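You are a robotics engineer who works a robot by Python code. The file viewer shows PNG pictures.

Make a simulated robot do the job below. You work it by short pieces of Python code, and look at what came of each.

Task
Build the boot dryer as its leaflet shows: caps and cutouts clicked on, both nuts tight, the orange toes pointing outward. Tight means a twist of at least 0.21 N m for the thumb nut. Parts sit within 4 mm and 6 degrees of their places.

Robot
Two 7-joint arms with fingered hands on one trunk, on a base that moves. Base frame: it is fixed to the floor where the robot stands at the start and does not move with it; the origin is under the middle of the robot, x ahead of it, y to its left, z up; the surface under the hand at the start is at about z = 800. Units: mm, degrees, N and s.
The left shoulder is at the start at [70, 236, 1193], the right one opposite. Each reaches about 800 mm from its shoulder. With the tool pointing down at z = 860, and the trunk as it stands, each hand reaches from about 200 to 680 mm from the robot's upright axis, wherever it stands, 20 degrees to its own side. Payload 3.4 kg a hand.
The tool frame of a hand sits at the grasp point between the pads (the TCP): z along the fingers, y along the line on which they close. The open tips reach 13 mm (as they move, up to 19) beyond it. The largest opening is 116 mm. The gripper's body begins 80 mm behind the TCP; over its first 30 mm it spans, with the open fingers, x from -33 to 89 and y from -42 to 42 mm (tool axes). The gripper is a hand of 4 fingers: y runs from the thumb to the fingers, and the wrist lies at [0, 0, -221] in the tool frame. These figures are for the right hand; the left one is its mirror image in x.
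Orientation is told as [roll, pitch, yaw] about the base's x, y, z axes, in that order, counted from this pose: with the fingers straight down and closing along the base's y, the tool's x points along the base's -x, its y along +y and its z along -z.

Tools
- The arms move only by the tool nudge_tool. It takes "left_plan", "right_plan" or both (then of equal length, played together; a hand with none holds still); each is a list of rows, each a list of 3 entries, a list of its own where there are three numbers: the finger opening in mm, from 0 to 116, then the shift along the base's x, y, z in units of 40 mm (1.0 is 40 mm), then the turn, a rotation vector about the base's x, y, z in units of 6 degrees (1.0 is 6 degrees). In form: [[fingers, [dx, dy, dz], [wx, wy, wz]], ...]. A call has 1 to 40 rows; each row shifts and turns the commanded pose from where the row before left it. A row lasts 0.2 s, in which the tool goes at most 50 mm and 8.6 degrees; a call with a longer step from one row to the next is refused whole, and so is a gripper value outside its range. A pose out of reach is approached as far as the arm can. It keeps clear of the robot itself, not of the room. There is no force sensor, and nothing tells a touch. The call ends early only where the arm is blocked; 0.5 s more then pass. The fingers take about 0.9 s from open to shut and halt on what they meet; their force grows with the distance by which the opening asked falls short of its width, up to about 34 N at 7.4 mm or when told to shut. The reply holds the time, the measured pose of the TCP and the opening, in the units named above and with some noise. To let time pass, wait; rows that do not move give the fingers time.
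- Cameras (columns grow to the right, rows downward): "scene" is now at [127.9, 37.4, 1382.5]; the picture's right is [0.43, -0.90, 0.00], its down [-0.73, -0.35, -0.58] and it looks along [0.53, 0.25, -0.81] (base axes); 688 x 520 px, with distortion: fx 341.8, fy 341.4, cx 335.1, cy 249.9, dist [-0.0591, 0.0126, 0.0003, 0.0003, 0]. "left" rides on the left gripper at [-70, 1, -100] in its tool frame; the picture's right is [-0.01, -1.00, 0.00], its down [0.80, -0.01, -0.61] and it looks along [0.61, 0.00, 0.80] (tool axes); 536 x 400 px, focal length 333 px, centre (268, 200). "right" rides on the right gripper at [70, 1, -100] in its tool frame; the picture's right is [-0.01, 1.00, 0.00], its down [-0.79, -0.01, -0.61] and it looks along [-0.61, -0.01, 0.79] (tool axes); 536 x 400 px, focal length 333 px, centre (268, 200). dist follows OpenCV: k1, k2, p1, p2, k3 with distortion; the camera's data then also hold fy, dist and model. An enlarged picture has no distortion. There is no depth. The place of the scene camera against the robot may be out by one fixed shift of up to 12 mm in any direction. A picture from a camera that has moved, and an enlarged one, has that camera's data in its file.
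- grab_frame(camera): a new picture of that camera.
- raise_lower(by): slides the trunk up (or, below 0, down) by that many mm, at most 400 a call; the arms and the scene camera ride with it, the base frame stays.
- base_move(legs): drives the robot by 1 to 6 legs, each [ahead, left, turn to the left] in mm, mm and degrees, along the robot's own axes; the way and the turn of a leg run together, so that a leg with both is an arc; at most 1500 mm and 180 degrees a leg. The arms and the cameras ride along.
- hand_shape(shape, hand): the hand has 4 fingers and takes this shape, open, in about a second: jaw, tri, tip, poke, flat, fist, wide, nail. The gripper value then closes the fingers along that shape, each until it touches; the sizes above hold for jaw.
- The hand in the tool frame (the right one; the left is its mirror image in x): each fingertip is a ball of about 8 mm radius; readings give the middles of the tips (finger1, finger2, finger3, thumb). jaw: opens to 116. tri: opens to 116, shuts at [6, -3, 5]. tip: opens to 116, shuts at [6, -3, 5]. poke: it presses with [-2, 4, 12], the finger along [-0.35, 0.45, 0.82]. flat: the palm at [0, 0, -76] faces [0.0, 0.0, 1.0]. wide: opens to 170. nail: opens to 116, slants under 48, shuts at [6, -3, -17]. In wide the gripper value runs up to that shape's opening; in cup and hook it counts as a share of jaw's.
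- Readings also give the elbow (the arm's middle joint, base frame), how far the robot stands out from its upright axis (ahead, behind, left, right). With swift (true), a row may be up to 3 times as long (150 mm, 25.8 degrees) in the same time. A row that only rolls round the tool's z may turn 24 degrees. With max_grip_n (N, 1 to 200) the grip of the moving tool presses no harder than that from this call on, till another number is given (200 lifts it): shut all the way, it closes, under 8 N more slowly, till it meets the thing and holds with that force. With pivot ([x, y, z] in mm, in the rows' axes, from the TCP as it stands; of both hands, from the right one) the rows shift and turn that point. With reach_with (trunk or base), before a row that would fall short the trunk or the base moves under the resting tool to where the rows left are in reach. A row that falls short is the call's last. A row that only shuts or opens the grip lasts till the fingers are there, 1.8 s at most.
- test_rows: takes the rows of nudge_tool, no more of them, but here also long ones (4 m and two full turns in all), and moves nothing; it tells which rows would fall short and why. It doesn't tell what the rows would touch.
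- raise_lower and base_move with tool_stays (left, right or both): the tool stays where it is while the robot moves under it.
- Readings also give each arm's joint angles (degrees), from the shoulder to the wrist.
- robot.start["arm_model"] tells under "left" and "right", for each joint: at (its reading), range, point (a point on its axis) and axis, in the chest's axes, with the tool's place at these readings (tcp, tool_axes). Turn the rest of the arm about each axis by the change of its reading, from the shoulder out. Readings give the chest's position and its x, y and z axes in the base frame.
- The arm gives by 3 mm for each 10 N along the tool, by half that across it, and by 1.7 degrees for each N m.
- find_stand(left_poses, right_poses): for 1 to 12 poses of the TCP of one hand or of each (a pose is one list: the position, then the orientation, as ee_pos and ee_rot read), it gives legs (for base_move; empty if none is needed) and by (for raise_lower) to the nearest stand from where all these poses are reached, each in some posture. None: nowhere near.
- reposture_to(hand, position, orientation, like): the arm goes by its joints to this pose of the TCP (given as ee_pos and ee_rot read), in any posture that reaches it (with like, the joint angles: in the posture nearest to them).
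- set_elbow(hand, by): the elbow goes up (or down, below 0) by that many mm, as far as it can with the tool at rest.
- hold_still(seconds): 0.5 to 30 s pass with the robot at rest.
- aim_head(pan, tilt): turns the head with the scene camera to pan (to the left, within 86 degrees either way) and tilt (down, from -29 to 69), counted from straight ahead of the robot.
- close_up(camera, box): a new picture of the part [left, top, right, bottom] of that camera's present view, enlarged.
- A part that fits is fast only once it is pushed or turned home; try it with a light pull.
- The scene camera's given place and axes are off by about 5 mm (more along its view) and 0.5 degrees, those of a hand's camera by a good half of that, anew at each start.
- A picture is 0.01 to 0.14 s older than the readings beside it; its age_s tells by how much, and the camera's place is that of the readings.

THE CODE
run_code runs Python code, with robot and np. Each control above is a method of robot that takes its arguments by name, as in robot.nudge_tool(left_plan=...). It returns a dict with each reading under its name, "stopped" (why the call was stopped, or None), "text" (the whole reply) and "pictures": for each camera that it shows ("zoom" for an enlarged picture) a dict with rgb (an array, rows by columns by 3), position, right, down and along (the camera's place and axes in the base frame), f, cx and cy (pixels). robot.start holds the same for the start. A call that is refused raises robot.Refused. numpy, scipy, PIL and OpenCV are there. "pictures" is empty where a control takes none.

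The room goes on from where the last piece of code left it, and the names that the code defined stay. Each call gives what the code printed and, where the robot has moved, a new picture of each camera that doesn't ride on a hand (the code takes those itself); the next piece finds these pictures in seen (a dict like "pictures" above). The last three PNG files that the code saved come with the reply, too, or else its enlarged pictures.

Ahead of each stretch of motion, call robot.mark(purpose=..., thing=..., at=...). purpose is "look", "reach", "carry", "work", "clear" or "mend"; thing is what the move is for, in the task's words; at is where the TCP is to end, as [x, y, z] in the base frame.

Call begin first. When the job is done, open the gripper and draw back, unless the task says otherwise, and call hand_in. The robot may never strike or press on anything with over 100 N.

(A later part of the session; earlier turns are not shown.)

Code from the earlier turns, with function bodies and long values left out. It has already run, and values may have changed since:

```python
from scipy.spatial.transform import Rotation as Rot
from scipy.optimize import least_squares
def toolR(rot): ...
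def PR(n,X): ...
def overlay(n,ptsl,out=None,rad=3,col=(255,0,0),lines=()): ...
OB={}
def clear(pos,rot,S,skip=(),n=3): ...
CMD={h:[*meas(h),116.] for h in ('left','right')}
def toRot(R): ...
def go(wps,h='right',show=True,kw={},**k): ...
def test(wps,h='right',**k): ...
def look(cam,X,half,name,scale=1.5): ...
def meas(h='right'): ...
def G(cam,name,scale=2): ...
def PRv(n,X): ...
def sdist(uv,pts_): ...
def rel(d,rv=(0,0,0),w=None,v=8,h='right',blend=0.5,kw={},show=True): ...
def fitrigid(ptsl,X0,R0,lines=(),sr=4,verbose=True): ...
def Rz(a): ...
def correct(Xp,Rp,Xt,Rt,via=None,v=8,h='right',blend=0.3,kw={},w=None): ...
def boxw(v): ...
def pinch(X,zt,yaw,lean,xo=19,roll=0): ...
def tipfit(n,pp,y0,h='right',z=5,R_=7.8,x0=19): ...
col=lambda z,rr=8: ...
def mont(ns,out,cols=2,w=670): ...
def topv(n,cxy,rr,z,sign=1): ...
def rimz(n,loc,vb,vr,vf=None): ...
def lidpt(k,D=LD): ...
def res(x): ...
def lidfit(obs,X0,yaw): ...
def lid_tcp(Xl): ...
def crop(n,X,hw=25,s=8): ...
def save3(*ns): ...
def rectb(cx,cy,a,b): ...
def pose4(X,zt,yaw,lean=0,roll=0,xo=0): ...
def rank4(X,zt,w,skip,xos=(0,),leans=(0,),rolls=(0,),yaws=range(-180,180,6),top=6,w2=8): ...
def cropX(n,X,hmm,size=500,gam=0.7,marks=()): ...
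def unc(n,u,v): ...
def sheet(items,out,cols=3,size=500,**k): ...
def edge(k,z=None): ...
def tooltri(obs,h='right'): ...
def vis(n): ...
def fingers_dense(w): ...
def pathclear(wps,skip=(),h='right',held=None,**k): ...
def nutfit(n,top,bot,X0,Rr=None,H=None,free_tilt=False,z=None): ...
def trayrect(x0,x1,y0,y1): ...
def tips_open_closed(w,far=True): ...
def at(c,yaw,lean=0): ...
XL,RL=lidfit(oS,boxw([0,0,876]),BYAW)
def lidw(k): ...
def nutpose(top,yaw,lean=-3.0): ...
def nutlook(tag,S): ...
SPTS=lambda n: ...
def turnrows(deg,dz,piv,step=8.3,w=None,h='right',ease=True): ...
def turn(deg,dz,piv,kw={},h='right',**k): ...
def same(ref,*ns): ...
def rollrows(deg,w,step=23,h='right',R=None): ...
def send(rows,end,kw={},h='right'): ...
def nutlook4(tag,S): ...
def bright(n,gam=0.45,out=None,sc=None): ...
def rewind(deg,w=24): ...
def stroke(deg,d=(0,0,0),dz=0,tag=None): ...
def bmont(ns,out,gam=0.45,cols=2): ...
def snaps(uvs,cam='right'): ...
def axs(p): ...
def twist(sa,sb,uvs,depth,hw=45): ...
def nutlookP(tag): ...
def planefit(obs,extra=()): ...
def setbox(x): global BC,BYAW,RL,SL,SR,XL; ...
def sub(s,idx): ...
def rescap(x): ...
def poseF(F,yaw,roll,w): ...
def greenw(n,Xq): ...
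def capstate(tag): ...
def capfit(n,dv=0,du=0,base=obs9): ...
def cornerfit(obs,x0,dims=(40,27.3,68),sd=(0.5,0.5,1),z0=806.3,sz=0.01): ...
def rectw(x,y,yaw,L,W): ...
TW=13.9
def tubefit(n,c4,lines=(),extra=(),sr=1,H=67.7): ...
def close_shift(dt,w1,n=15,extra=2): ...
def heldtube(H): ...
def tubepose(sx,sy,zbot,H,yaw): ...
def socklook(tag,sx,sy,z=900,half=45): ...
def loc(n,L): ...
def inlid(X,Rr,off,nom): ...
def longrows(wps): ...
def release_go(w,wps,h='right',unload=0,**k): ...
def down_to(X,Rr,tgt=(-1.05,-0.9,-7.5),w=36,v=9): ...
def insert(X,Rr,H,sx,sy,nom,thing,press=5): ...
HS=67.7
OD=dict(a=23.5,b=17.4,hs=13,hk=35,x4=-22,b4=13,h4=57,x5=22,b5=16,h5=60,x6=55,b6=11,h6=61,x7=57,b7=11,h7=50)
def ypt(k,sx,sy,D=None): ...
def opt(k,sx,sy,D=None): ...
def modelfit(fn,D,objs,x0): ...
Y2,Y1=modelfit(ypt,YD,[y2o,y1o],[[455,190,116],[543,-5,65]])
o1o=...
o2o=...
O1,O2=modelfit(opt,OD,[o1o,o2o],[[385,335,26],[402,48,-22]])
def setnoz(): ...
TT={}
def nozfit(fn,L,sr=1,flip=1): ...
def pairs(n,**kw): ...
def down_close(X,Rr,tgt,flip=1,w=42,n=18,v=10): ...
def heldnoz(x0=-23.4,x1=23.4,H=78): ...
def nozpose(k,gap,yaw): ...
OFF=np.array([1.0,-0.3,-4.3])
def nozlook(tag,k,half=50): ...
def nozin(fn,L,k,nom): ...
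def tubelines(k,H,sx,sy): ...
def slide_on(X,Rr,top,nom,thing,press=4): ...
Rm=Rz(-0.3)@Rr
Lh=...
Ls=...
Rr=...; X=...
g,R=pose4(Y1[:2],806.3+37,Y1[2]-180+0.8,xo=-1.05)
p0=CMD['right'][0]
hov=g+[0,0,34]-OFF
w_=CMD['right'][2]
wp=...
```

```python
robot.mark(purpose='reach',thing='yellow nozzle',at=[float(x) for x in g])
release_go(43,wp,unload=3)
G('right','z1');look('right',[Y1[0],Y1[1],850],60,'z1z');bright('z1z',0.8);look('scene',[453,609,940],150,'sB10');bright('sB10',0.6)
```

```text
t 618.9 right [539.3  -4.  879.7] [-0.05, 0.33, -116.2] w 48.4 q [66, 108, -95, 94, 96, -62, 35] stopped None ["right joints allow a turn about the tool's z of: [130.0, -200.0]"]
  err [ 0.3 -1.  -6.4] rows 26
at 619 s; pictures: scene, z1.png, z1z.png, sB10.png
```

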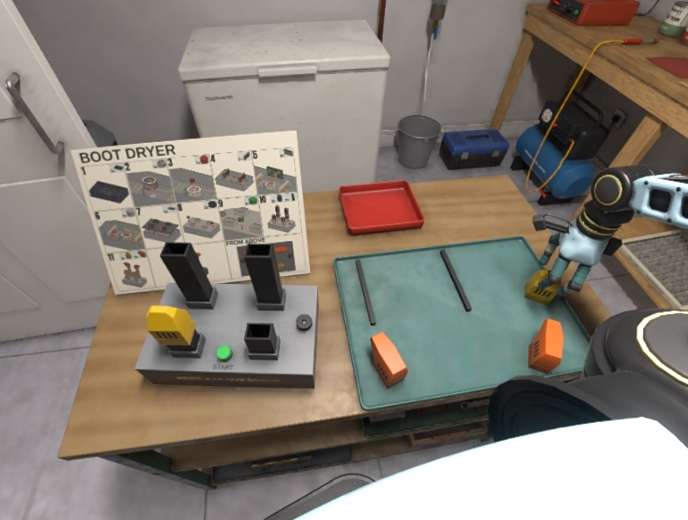

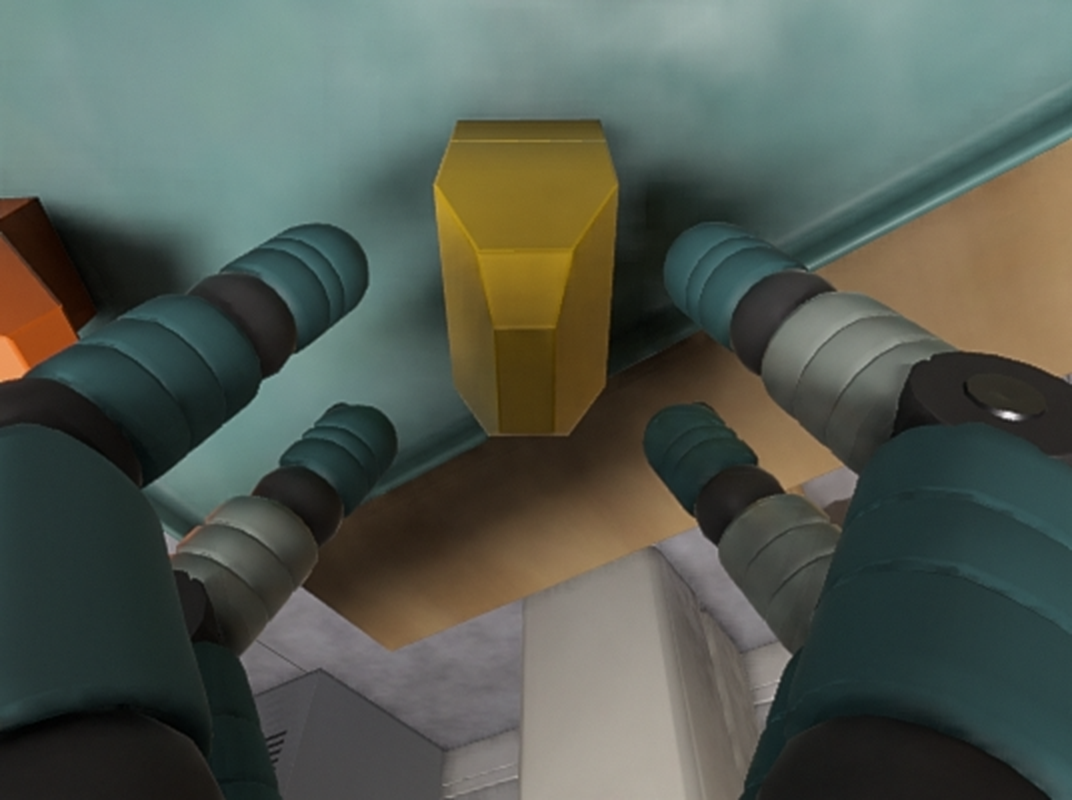

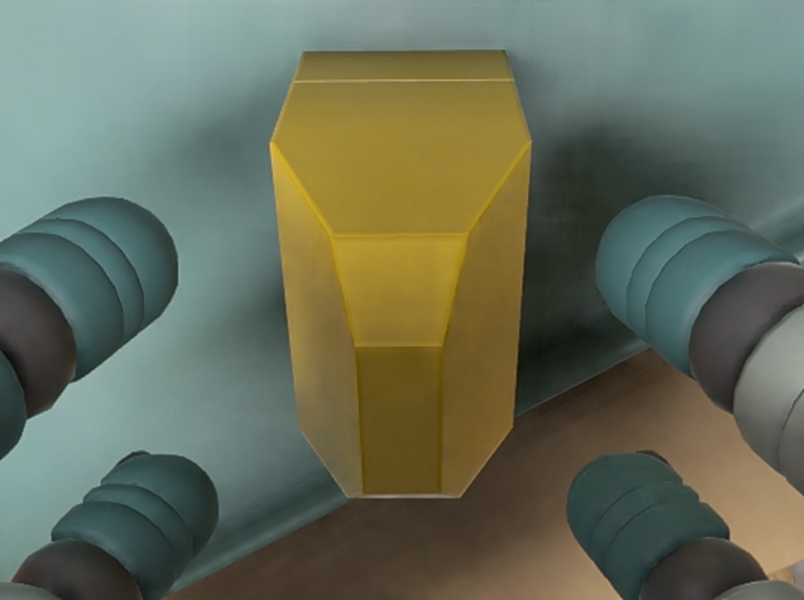

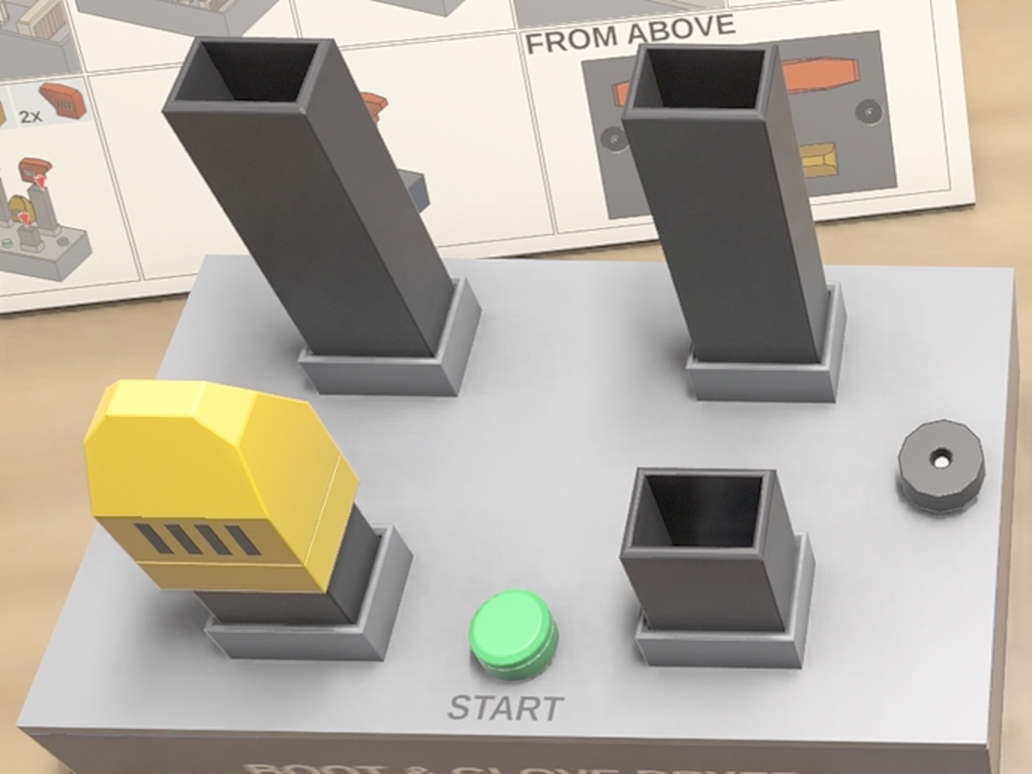

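```python
L=pairs('z1z',n0=((303,52),(506,50)),ns=((293,81),(514,79)),n1=((270,143),(532,141)),n2=((333,235),(468,234)),n3=((355,347),(443,346)),f3=((361,494),(441,493)),f1=((300,428),(513,428)),f2=((348,498),(460,497)))
X,Rr=nozfit(ypt,L)
down_close(X,Rr,(-1.05,-0.7,41.7))
pt,Rt=meas('right');look('right',pt+Rt@[-1,-1,0],60,'z2z');bright('z2z',0.8)
```

```text
pos [540.41, -3.37, 805.9] rot vs nominal [-0.37, -0.04, 0.18] sd [0.15, 0.16, 0.31, 0.16, 0.14, 0.17] res [1, 0, 0, 0, 0, 0, 0, 0, 0, 0, 0, 1, -1, 1, -1, 1, 0, -3, 1, -2, 2, 1, 1, 2, -1, 0, 0, -1, 0, 0, -1, 0]
  foot in tool [0.64, 0.75, 73.8] turn in tool [-0.2, -0.32, -0.18]
move [ 1.7  1.4 32.1] 0.1819665291318088
t 621.5 right [539.9  -2.2 849.5] [-0.06, 0.41, -115.67] w 28.9 q [65, 105, -99, 91, 97, -57, 34] stopped None ["right joints allow a turn about the tool's z of: [130.0, -200.0]"]
  err [-1.2 -0.2 -4.5] yaw err -0.91 [[19.7, 23.3, 5.5], [-18.8, 23.7, 5.5], [-18.9, -22.0, 5.3], [19.3, -21.4, 4.6]] ["right joints allow a turn about the tool's z of: [130.0, -200.0]"]
at 622 s; pictures: scene, z2z.png
```

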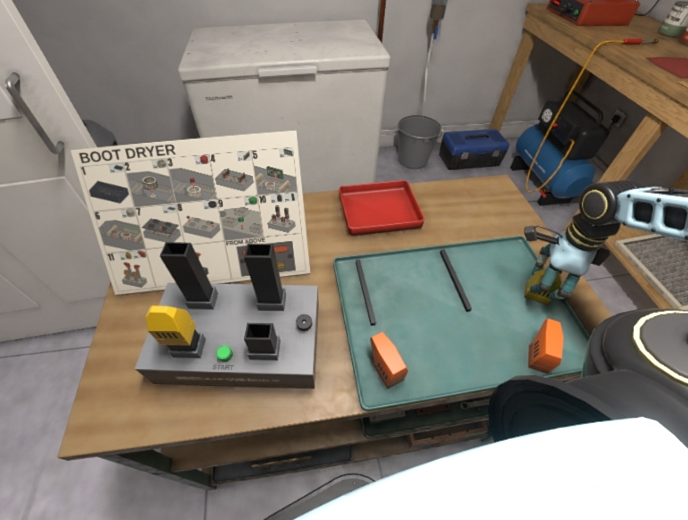

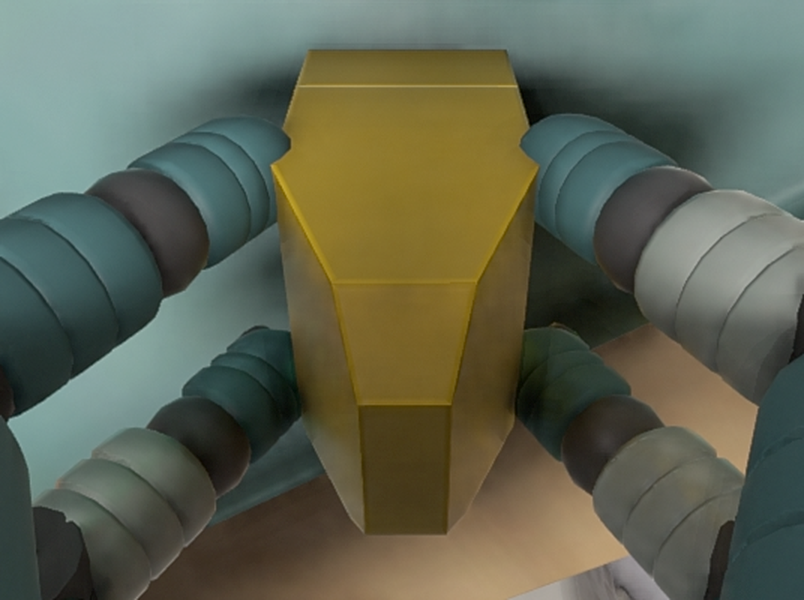

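```python
L=pairs('z2z',n0=((309,50),(506,50)),ns=((298,87),(517,86)),n1=((271,165),(539,165)),n2=((333,283),(477,282)),n3=((358,406),(452,405)),f3=((365,534),(447,533)))
X,Rr=nozfit(ypt,L)
pt,Rt=meas('right');HT=Rt.T@(X-pt);HR=Rt.T@Rr
for k in ('y1','y1t'): OB.pop(k,None)
TT['FR']=np.array([-46.1,-64.4,68.]);OFF=np.array([0.7,-0.2,-4.8])
p0=CMD['right'][0];CMD['right'][2]=32
g,R=nozpose('FR',8,-92.85+0.9)
wp=[(p0+[0,1,30],None,None,14),(p0+[-10,40,105],None,None,35),(np.array([472,315,g[2]+2]),toolR([0,0,-98]),None,45),(np.array([416,425,g[2]+12]),R,None,45),(g+[-2,-48,10],R,None,45),(g,R,None,16)]
print(g,pathclear(wp,held=heldnoz()));test(wp);CMD['right'][2]=0
```

```text
pos [539.03, -2.56, 806.0] rot vs nominal [0.32, 0.37, -0.45] sd [0.19, 0.19, 0.34, 0.2, 0.16, 0.28] res [0, 0, 0, 0, 0, -2, -1, -1, 1, 2, 0, 2, 0, 0, -1, 1, 0, -3, 0, -3, 1, 1, 0, 1]
  foot in tool [-1.05, -0.58, 43.5] turn in tool [0.47, 0.13, 0.45]
[404.9 549.3 999.5] [(12.5, 'tFR', 21), (23.4, 'rimR', 0), (26.7, 'tBR', 21), (45.2, 'o2', 0)]
22 every row is in reach
right fingertips at the last pose, as now bent (base frame): [[428.0, 567.0, 991.0], [426.0, 529.0, 990.0], [381.0, 531.0, 990.0], [383.0, 569.0, 991.0]]
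at 622 s; pictures: scene
```

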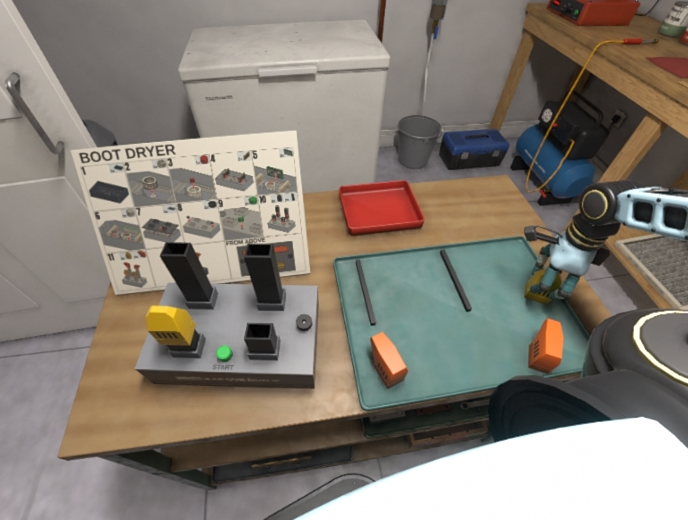

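```python
robot.mark(purpose='carry',thing='yellow nozzle',at=[float(x) for x in g-[0,0,29]])
go(wp)
nozlook('z3','FR')
```

```text
t 627.0 right [404.9 549.  994.4] [0.62, 0.37, -92.7] w 29.0 q [76, 30, -78, 116, 81, -100, 112] stopped None ["right joints allow a turn about the tool's z of: [60.0, -280.0]"]
  err [ 0.  -0.3 -5.1] rows 22
at 627 s; pictures: scene, z3.png, z3z.png, sz3.png
```

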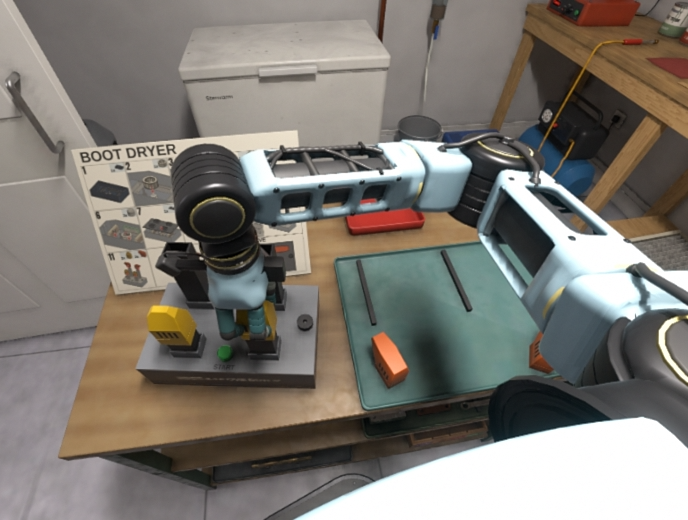

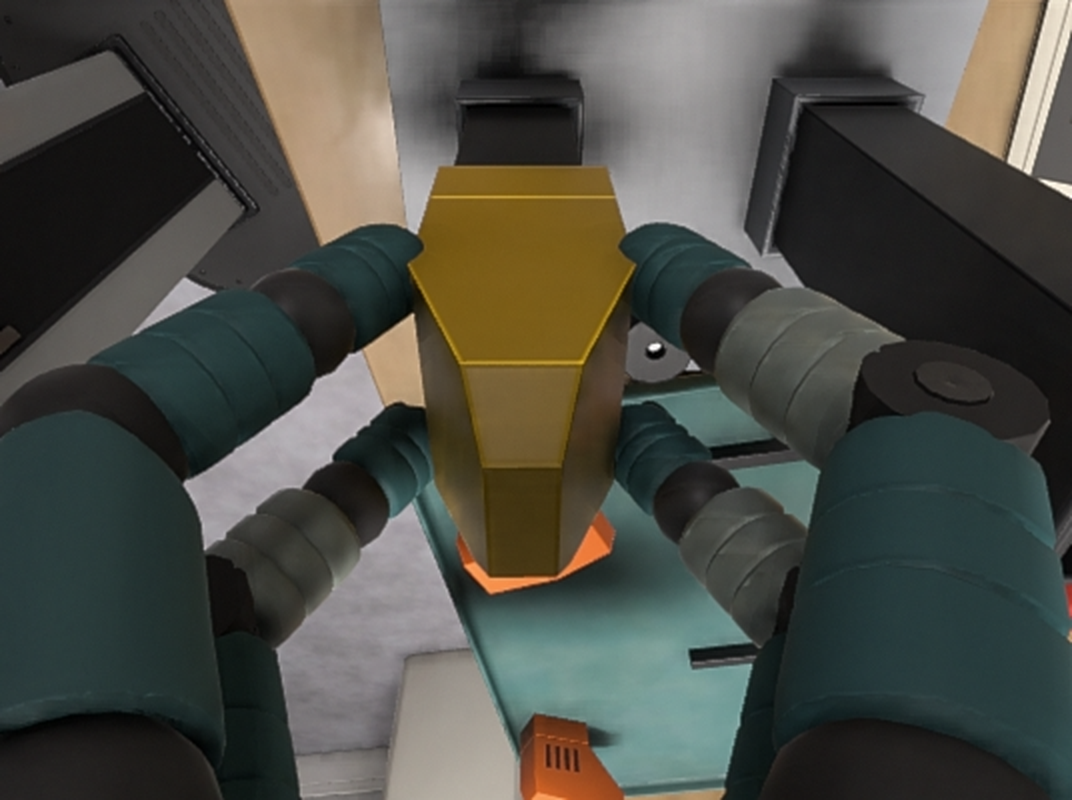

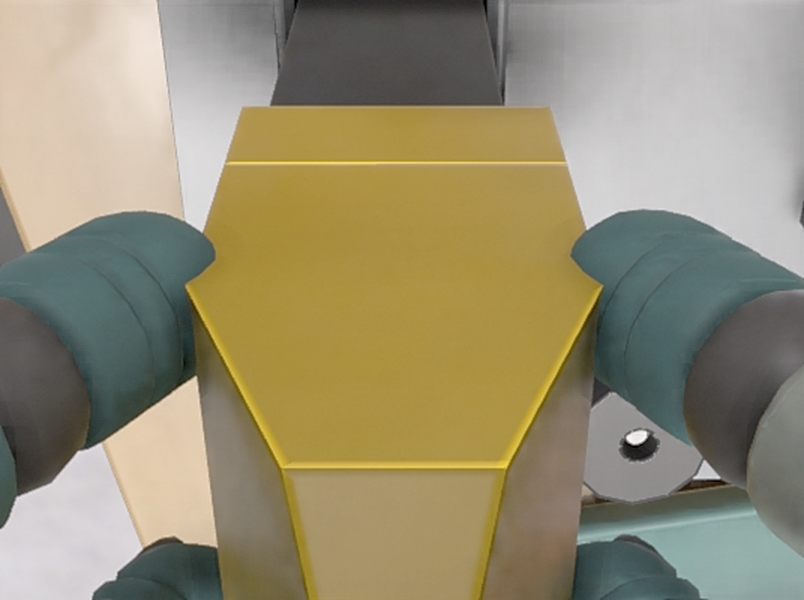

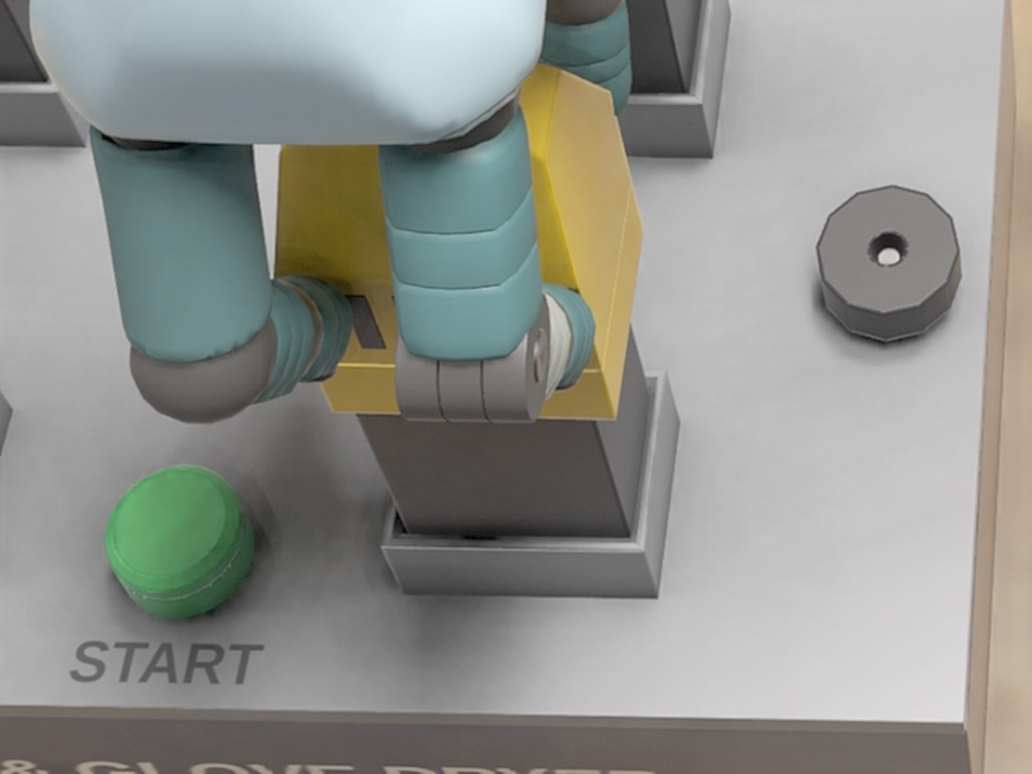

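```python
loc('z3',[('z3',k,u,v) for k,u,v in (('sFR_FL',456,99),('sFR_BL',584,99),('sFR_FL0',463,80),('sFR_BL0',578,80),('sBR_FL',797,97),('sBR_BL',923,96),('sBR_FL0',774,78),('sBR_BL0',889,77),('sBR_FR',765,255),('sBR_FR0',745,227))])
loc('sz3',[('sz3',k,u,v) for k,u,v in (('sFR_FL',381,547),('sFR_FR',645,551),('sFR_BR',667,372),('sFR_FL0',403,593),('sFR_FR0',658,598),('sFR_BR0',680,420),('lidFR',964,723),('sBR_FR',702,101),('sBR_FR0',712,157),('sBL_FR0',86,147))])
Lh=pairs('z3z',n0=((243,107),(549,107)),ns=((226,164),(566,163)),n1=((186,286),(602,286)),n2=((283,467),(507,466)))+pairs('z3',n3=((483,467),(562,466)),f3=((489,577),(559,576)))
Ls=pairs('sz3',n0=((332,412),None),f0=((615,419),(643,235)),fs=((601,372),(632,190)),f1=(None,(611,93)),f2=(None,(560,69)))
for L in (Lh,Lh+Ls): X,Rr=nozin(ypt,L,'FR',-90)
def tubetop(k,sx,sy,edges):
    """edges: (picture, i (front -1/back 1), j (right -1/left 1), [pixels]) on the tube's long edges"""
    def res(x):
        o=[(x[2:4])/0.5]
        for n,i,j,pp in edges:
            a=XL+RL@np.array([46*sx+x[2]+i*TW,64*sy+x[3]+j*20,0]);b=XL+RL@np.array([x[0]+i*TW,x[1]+j*20,TT[k][2]])
            o.append(sdist(PRv(n,np.array([a,b+(b-a)*0.1])),np.array(pp,float))/1.5)
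        return np.concatenate(o)
    s=least_squares(res,[*TT[k][:2],0,0],loss='soft_l1');print('tube top',s.x.round(2).tolist(),np.round(s.fun[2:]*1.5,1).tolist());return np.array([s.x[0],s.x[1],TT[k][2]])
top=tubetop('FR',-1,-1,[('z3z',-1,1,[(271,104),(294,8)]),('z3z',1,1,[(502,104),(483,8)]),('sz3',-1,1,[(358,415),(407,530)]),('sz3',-1,-1,[(597,421),(631,535)]),('sz3',1,-1,[(631,325),(649,385)])])
```

```text
cam z3 [0.89, 0.29, 1.17, -0.17, -0.01, 0.17] res [1.2, -0.6, 2.0, -1.6, 0.1, 0.8, 2.7, -0.0, -0.8, -1.1, 0.7, -1.1, -1.5, 0.6, 0.1, 0.8, -3.4, 1.5, -1.4, 2.2]
cam sz3 [-0.17, 0.26, 1.23, -0.08, 0.02, -0.01] res [0.3, -0.5, -1.3, 0.1, -0.0, -1.8, 0.7, 0.6, 0.3, 0.1, 0.3, 0.6, -1.1, -1.2, -0.7, 1.9, 0.8, 0.6, 0.2, -0.1]
pos [405.7, 547.17, 950.43] rot vs nominal [0.24, -0.07, -0.45] sd [0.14, 0.13, 0.31, 0.15, 0.11, 0.22] res [0, 0, 0, 0, 0, -2, -1, -1, 1, 1, 1, 1, 1, 0, -2, 0, 0, -2, 1, -1, 0, 1, -1, 2]
([-45.71, -65.19, 75.23], [0.24, -0.05, -0.45]) tube top [-46.1 -64.4  68. ]
pos [405.87, 546.74, 949.72] rot vs nominal [0.31, -0.15, -0.14] sd [0.14, 0.13, 0.24, 0.16, 0.13, 0.21] res [2, 3, 0, 1, 1, 1, -1, 0, 3, 4, -1, 1, 2, 1, -3, 0, 0, -2, 0, -2, 2, -1, 0, 0, -1, 2, -2, 1, -4, -3, -2, 2, -5, -7, -6, 2, -4, 6]
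([-45.52, -65.61, 74.52], [0.32, -0.14, -0.14]) tube top [-46.1 -64.4  68. ]
tube top [-46.77, -65.19, -0.42, -0.41] [2.5, 4.3, -1.6, -0.3, 0.8, 0.1, 0.3, 1.1, -1.1, 1.5]
at 627 s; pictures: none, as the robot has not moved
```

```python
slide_on(X+RL@[-0.1,0.2,0.3],Rz(-0.15)@Rr,top,-90,'yellow nozzle')
nozlook('z4','FR')
OB['nFR']=(rectb(-46,-64,17.4,23.3),926,973);OB['nFRt']=(rectb(-46,-64,13,22),973,1005)
p0=CMD['right'][0]
for ty,py in ((O1[2],87.15),(O1[2]-180,-92.85)):
    c=O1[:2]+(Rz(O1[2])@[1,0,0])[:2]
    g,R=pose4(c,806.3+31,ty,xo=-1.05);Rp=toolR([0,0,py]);hov=g+[0,0,34]-OFF
    print(ty,g,robot.test_rows(right_plan=longrows([(p0+[0,0,55],CMD['right'][1]),([420,430,1010],toolR([0,0,(ty-92)/2])),(hov+[10,10,30],R),(hov,R),(g,R),(g+[0,0,60],R),([420,380,950],R),([470,400,1040],toolR([0,0,(ty+py)/2])),([470,470,1095],Rp),([480,560,1095],Rp),(boxw([46,64,1075]),Rp),(boxw([46,64,1040]),Rp)]))['text'])
```

```text
t 628.4 right [401.6 548.9 980. ] [0.59, 0.07, -92.26] w 29.6 q [75, 29, -79, 116, 79, -99, 112] stopped None ["right joints allow a turn about the tool's z of: [60.0, -280.0]"]
  err [-2.3 -1.  -3.6] rows 5
give 1.4932441404029078
t 629.8 right [402.7 549.2 972.5] [0.96, 0.37, -92.24] w 29.2 q [74, 30, -80, 116, 78, -98, 112] stopped None ["right joints allow a turn about the tool's z of: [60.0, -280.0]"]
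  err [-0.8 -0.7  0.8] rows 6
25.38341474500698 [385.1 335.8 841.8] right hand would fall short: row 6 (row 6: joint 4 at its end (1 is at the shoulder); short by 20.0 mm and 0.0 degrees; another posture of the arm reaches the last pose; with reach_with the robot looks for a place from which the rows are in reach)
right fingertips at the last pose, as now bent (base frame): [[480.0, 654.0, 1032.0], [482.0, 692.0, 1031.0], [526.0, 689.0, 1031.0], [523.0, 652.0, 1032.0]]
-154.61658525499303 [387.  336.7 841.8] right hand would fall short: row 3, 6 (row 3: joint 4 at its end (1 is at the shoulder); short by 11.0 mm and 3.0 degrees; another posture of the arm reaches the last pose; with reach_with the robot looks for a place from which the rows are in reach)
right fingertips at the last pose, as now bent (base frame): [[526.0, 689.0, 1032.0], [524.0, 651.0, 1031.0], [480.0, 654.0, 1031.0], [483.0, 691.0, 1032.0]]
at 630 s; pictures: scene, z4.png, z4z.png, sz4.png
```

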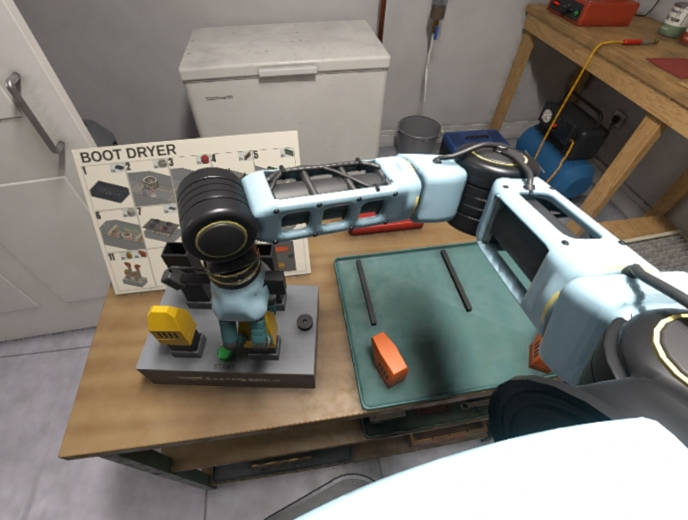

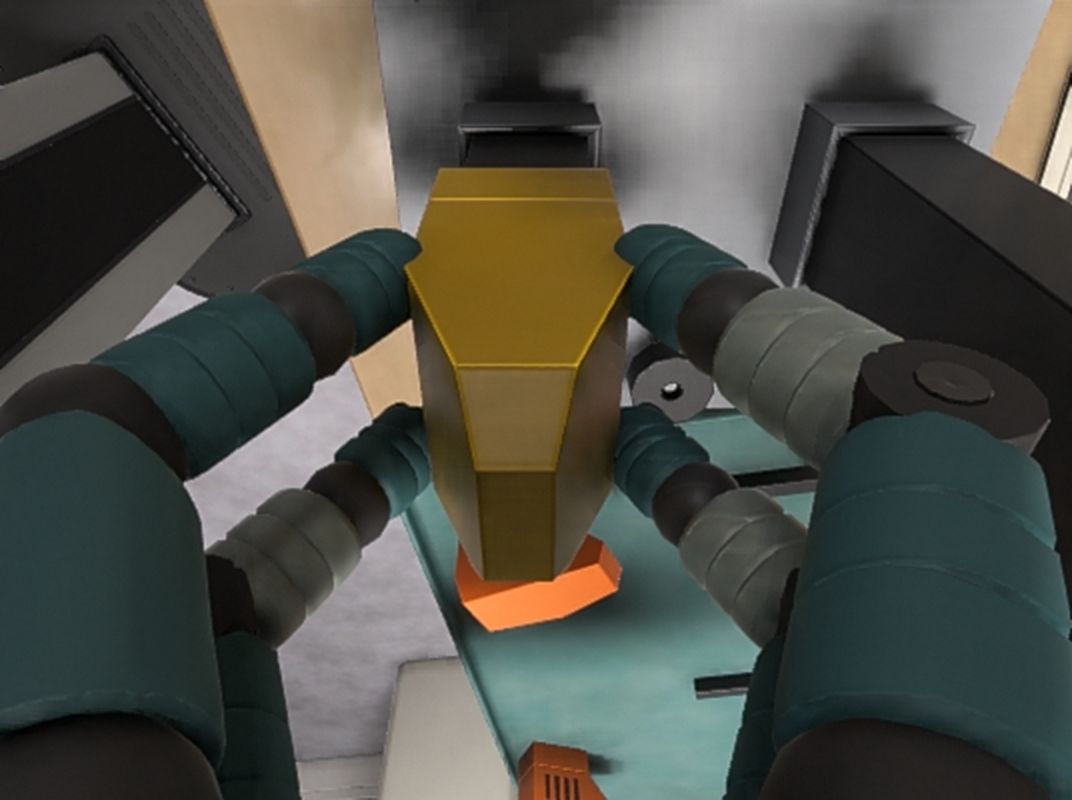

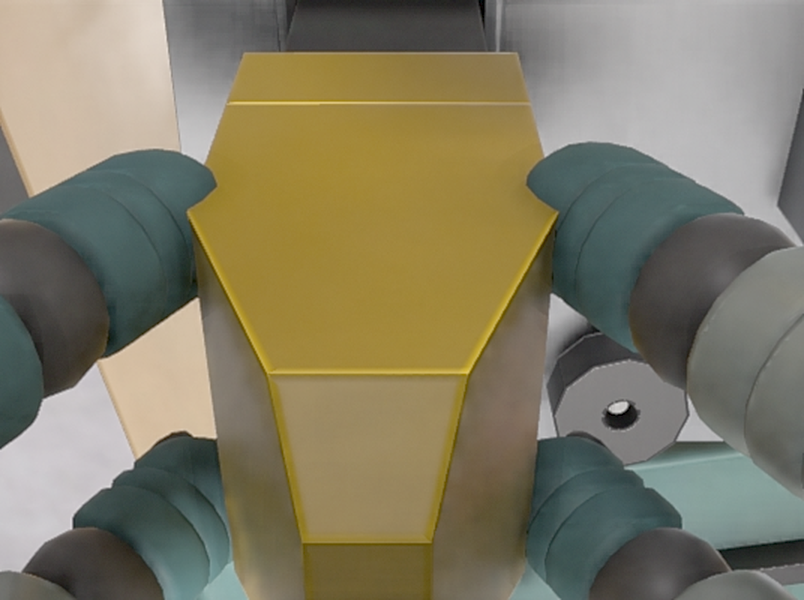

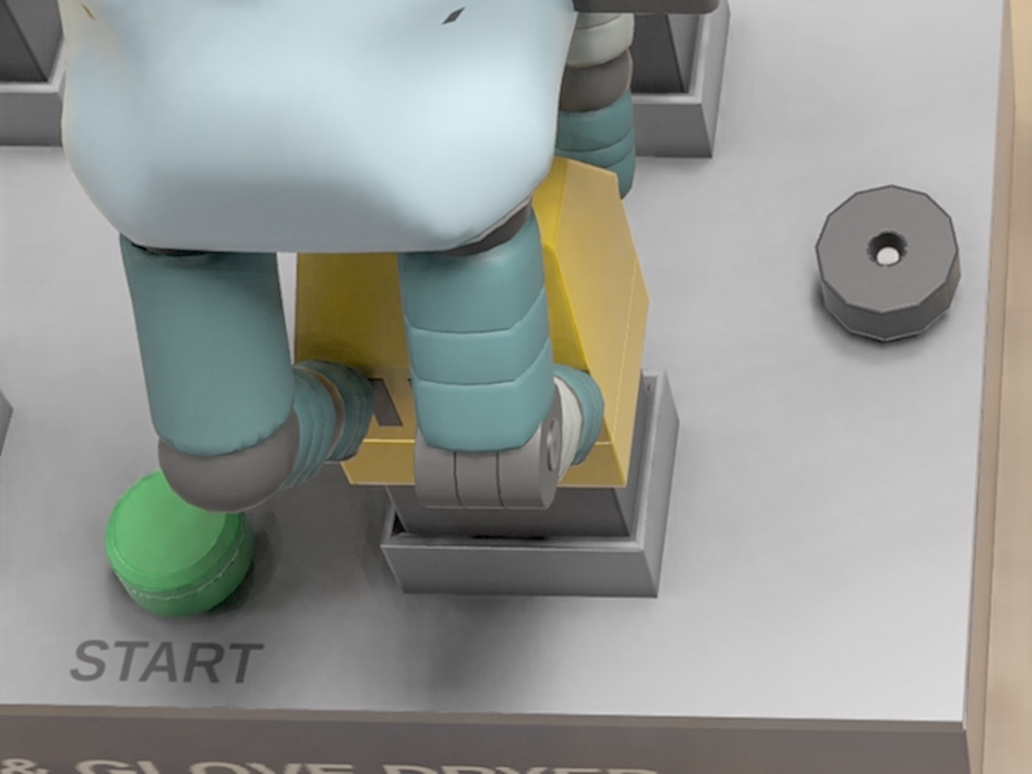

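```python
c=O1[:2]+(Rz(O1[2])@[1,0,0])[:2]
g,R=pose4(c,806.3+31,O1[2]+0.9,xo=-1.05);Rp=toolR([0,0,87.15]);hov=g+[0,0,32]-OFF
w_=CMD['right'][2];CMD['right'][2]=43
wp=[(p0+[1,0,50],None,44,18),(p0+[6,-75,50],toolR([0,0,-85]),44,45),(np.array([432,395,960]),toolR([0,0,-25]),48,45),(hov+[22,14,40],toolR([0,0,18]),50,45),(hov+[3,2,14],R,50,25),(hov,R,48,16)]
print(pathclear(wp));test(wp);CMD['right'][2]=w_
print(robot.test_rows(right_plan=longrows([(p0+[0,0,55],CMD['right'][1]),([432,395,960],toolR([0,0,-25])),(hov+[22,14,40],R),(hov,R),(g,R),(g+[4,2,25],R),([440,350,910],R),([480,370,1000],toolR([0,0,50])),([490,440,1085],toolR([0,0,80])),([495,560,1088],Rp),(boxw([46,64,1075]),Rp),(boxw([46,64,1040]),Rp)]))['text'])
```

```text
[(1.5, 'nFR', 0), (6.2, 'nFRt', 1), (6.2, 'o1', 23), (19.8, 'tFR', 0)]
24 every row is in reach
right fingertips at the last pose, as now bent (base frame): [[357.0, 348.0, 871.0], [391.0, 364.0, 870.0], [410.0, 324.0, 870.0], [376.0, 309.0, 870.0]]
every row is in reach
right fingertips at the last pose, as now bent (base frame): [[480.0, 654.0, 1032.0], [482.0, 692.0, 1031.0], [526.0, 689.0, 1031.0], [523.0, 652.0, 1032.0]]
at 630 s; pictures: scene
```

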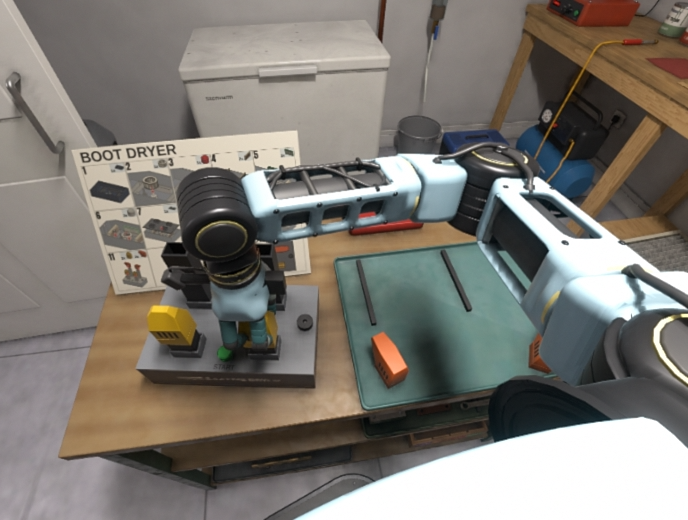

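```python
robot.mark(purpose='reach',thing='orange nozzle',at=[float(x) for x in g])
release_go(43,wp,unload=3)
G('right','p1');look('right',[c[0]+8,c[1]+4,850],65,'p1z');bright('p1z',0.9);look('scene',[453,609,940],150,'sB11');bright('sB11',0.6)
```

```text
t 636.1 right [384.9 335.4 875.1] [0.13, 0.67, 25.19] w 48.8 q [57, 79, -88, 144, 61, -78, -22] stopped None ["right joints allow a turn about the tool's z of: [190.0, -150.0]"]
  err [ 0.5 -0.6 -3.5] rows 26
at 636 s; pictures: scene, p1.png, p1z.png, sB11.png
```

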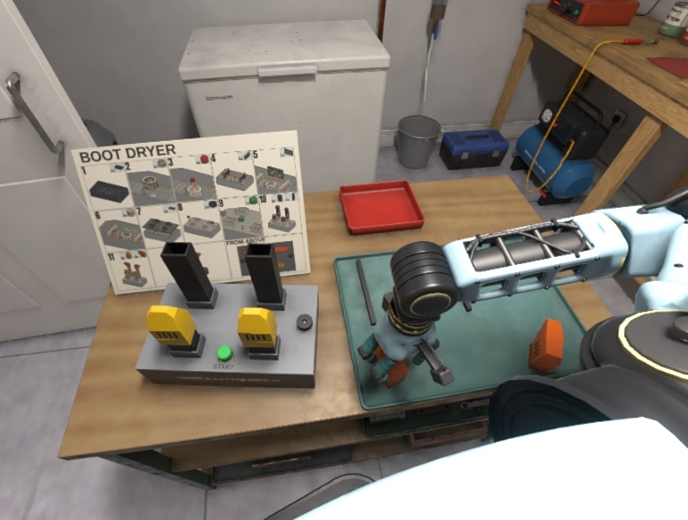

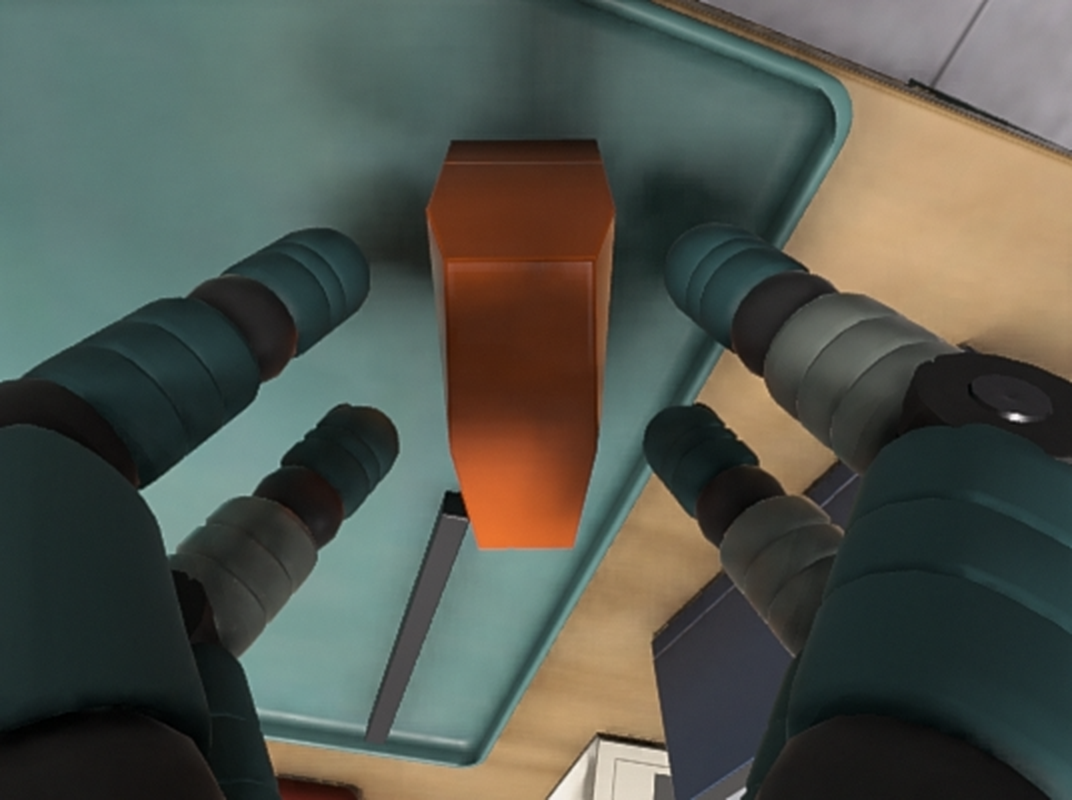

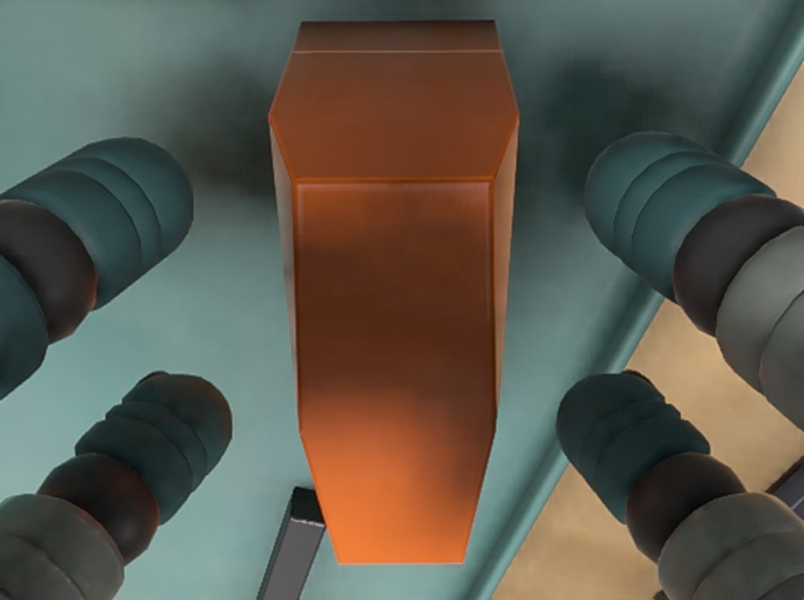

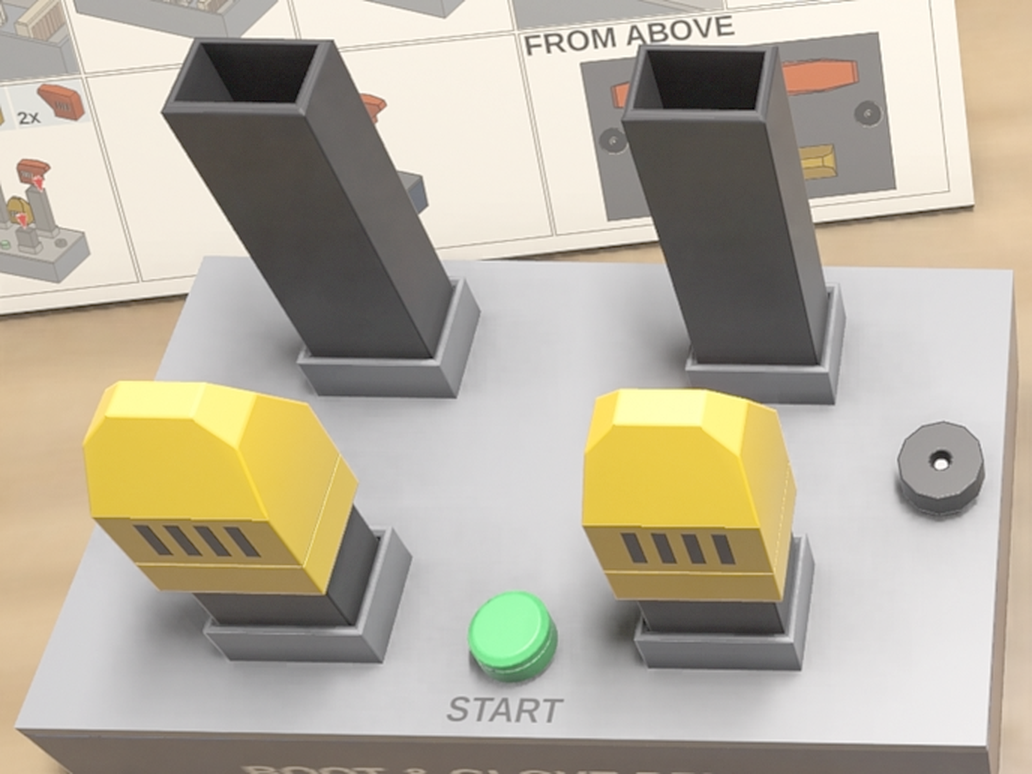

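```python
L=pairs('p1z',n0=((301,21),(494,20)),ns=((292,52),(502,51)),nk=((268,119),(520,118)),n4=((294,179),(494,178)),n5=((300,428),(498,424)),n6=((338,564),(464,563)))
X,Rr=nozfit(opt,L)
down_close(X,Rr,(-0.5,-0.7,33.0))
pt,Rt=meas('right');look('right',pt+Rt@[-8,-1,0],68,'p2z');bright('p2z',0.9)
```

```text
pos [386.97, 335.91, 805.74] rot vs nominal [0.03, -0.63, 0.03] sd [0.22, 0.19, 0.32, 0.22, 0.21, 0.18] res [1, 1, -1, 0, 0, -1, 0, -1, 3, -5, -1, -6, 1, 1, 0, 1, 0, 3, -1, 5, 1, 0, 0, 0]
  foot in tool [-2.92, -0.56, 69.33] turn in tool [0.24, -0.59, -0.03]
move [-2.4  0.1 36.3] 0.03199055781686862
t 639.5 right [385.1 336.2 838.2] [0.25, 0.71, 25.15] w 32.3 q [53, 75, -91, 139, 56, -74, -22] stopped None ["right joints allow a turn about the tool's z of: [190.0, -150.0]"]
  err [-1.  -0.8 -4. ] yaw err -1.17 [[18.9, 21.8, 3.8], [-20.3, 22.3, 3.5], [-18.8, -22.9, 4.9], [18.4, -22.6, 3.3]] ["right joints allow a turn about the tool's z of: [190.0, -150.0]"]
at 640 s; pictures: scene, p2z.png
```

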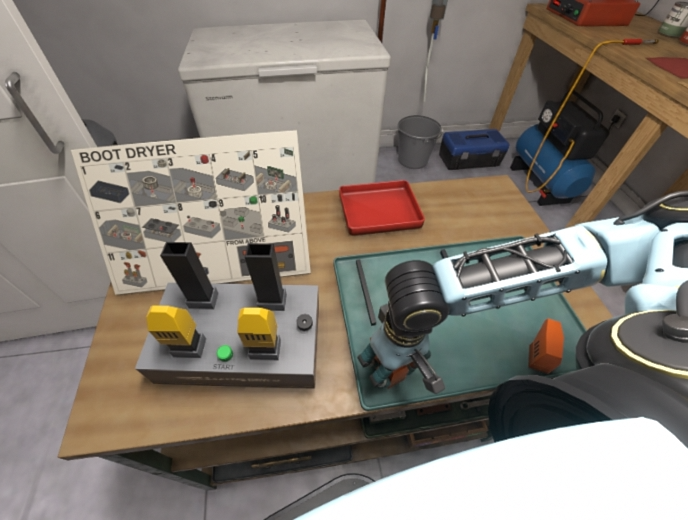

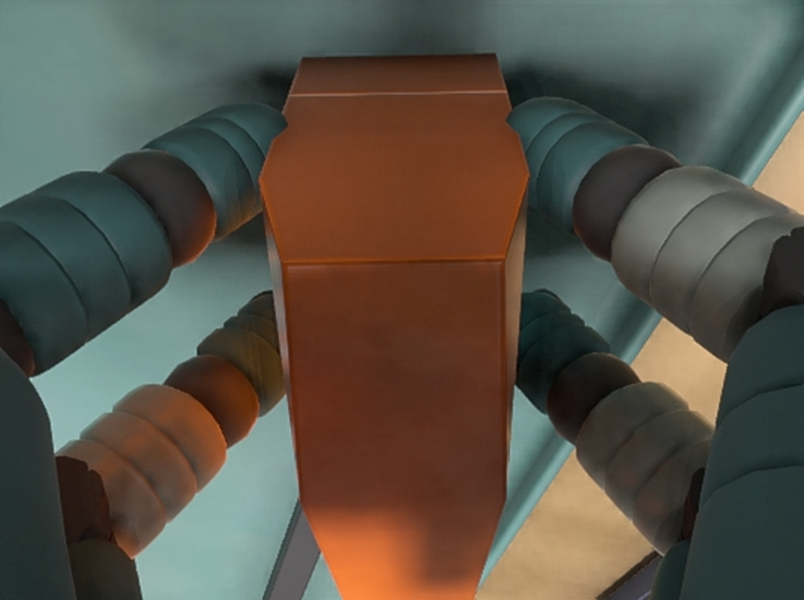

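```python
G('right','p2')
L1=L;L2=pairs('p2z',n0=((301,57),(497,53)),ns=((288,96),(509,91)),nk=((259,179),(529,174)),n4=((283,263),(506,258)),n5=((300,497),(507,496)))
Xa,Ra=nozfit(opt,L1);Xb,Rb=nozfit(opt,L2)
ks=list(OD)
def res(x):
    DD=dict(zip(ks,x[18:]));o=[]
    for i,(Lk,X0,R0) in enumerate(((L1,Xa,Ra),(L2,Xb,Rb))):
        Rq=Rot.from_rotvec(np.radians(x[6*i+3:6*i+6])).as_matrix()@R0;o.append(x[6*i+3:6*i+6]/1.0)
        for m,k,sx,sy,uv in Lk: o.append((PR(m,X0+x[6*i:6*i+3]+Rq@opt(k,sx,sy,DD))-uv)/1.5)
    for i,Lk in enumerate((o1o,o2o)):
        f=x[12+3*i:15+3*i]
        for m,k,sx,sy,uv in Lk: o.append((PR(m,np.array([f[0],f[1],806.3])+Rz(f[2])@opt(k,sx,sy,DD))-uv)/1.5)
    o.append((x[18:]-[OD[k] for k in ks])/5);return np.concatenate(o)
s=least_squares(res,np.concatenate([np.zeros(12),O1,O2,[OD[k] for k in ks]]),loss='soft_l1');OD.update(dict(zip(ks,map(float,s.x[18:]))));print({k:round(v,1) for k,v in OD.items()},np.sqrt(np.mean(s.fun**2)))
X,Rr=nozfit(opt,L2)
pt,Rt=meas('right');HT=Rt.T@(X-pt);HR=Rt.T@Rr
OB.pop('o1',None);TT['BL']=np.array([46.3,64.4,148.]);TT['BR']=np.array([46.3,-63.8,148.]);OFF=np.array([0.7,-0.8,-4.3])
p0=CMD['right'][0];CMD['right'][2]=32
g,R=nozpose('BL',9,87.15+0.9)
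hn=np.vstack([heldnoz(H=64),np.column_stack([np.array([[x,y,z] for x in (40,56) for y in (-11,11) for z in (35 if x==40 else 49,62)])@HR.T+HT,np.zeros(8)])])
wp=[(p0+[3,1,22],None,None,12),(np.array([436,346,905]),None,None,30),(np.array([480,368,1000]),toolR([0,0,48]),None,45),(np.array([492,430,g[2]+12]),toolR([0,0,74]),None,45),(np.array([497,540,g[2]+16]),R,None,45),(g+[-2,-42,10],R,None,45),(g,R,None,16)]
print(g,pathclear(wp,held=hn));test(wp);CMD['right'][2]=0
print('toe direction at the end',R@HR@[1,0,0])
```

```text
pos [386.97, 335.91, 805.74] rot vs nominal [0.03, -0.63, 0.03] sd [0.22, 0.19, 0.32, 0.22, 0.21, 0.18] res [1, 1, -1, 0, 0, -1, 0, -1, 3, -5, -1, -6, 1, 1, 0, 1, 0, 3, -1, 5, 1, 0, 0, 0]
  foot in tool [-2.92, -0.56, 69.33] turn in tool [0.24, -0.59, -0.03]
pos [385.9, 335.33, 805.97] rot vs nominal [-0.45, -0.29, 0.68] sd [0.24, 0.3, 0.38, 0.31, 0.26, 0.27] res [2, 0, -2, 0, 2, -2, -3, -1, 2, 0, 0, 0, 1, -1, -2, 0, 0, 4, 0, 1]
  foot in tool [-0.72, -1.25, 32.26] turn in tool [0.54, -0.07, -0.68]
{'a': 23.4, 'b': 17.5, 'hs': 17.6, 'hk': 45.7, 'x4': -19.9, 'b4': 13.0, 'h4': 59.3, 'x5': 19.2, 'b5': 15.1, 'h5': 63.3, 'x6': 51.5, 'b6': 11.0, 'h6': 62.2, 'x7': 56.0, 'b7': 10.5, 'h7': 49.0} 0.6953069388055924
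pos [385.76, 335.31, 806.32] rot vs nominal [-0.39, -0.36, 0.65] sd [0.21, 0.22, 0.32, 0.23, 0.22, 0.24] res [1, 0, -1, 0, 1, -1, -2, 0, 0, 1, 1, 1, 0, -1, -1, 0, 0, 2, 0, -1]
  foot in tool [-0.58, -1.21, 31.91] turn in tool [0.52, -0.16, -0.65]
[ 502.4  672.4 1068.4] [(13.0, 'tBL', 20), (23.9, 'rimF', 0), (27.2, 'tBR', 14), (36.5, 'leaflet', 20)]
21 every row is in reach
right fingertips at the last pose, as now bent (base frame): [[479.0, 655.0, 1061.0], [480.0, 693.0, 1060.0], [525.0, 690.0, 1060.0], [523.0, 653.0, 1060.0]]
toe direction at the end [ 0.  1. -0.]
at 640 s; pictures: scene, p2.png
```

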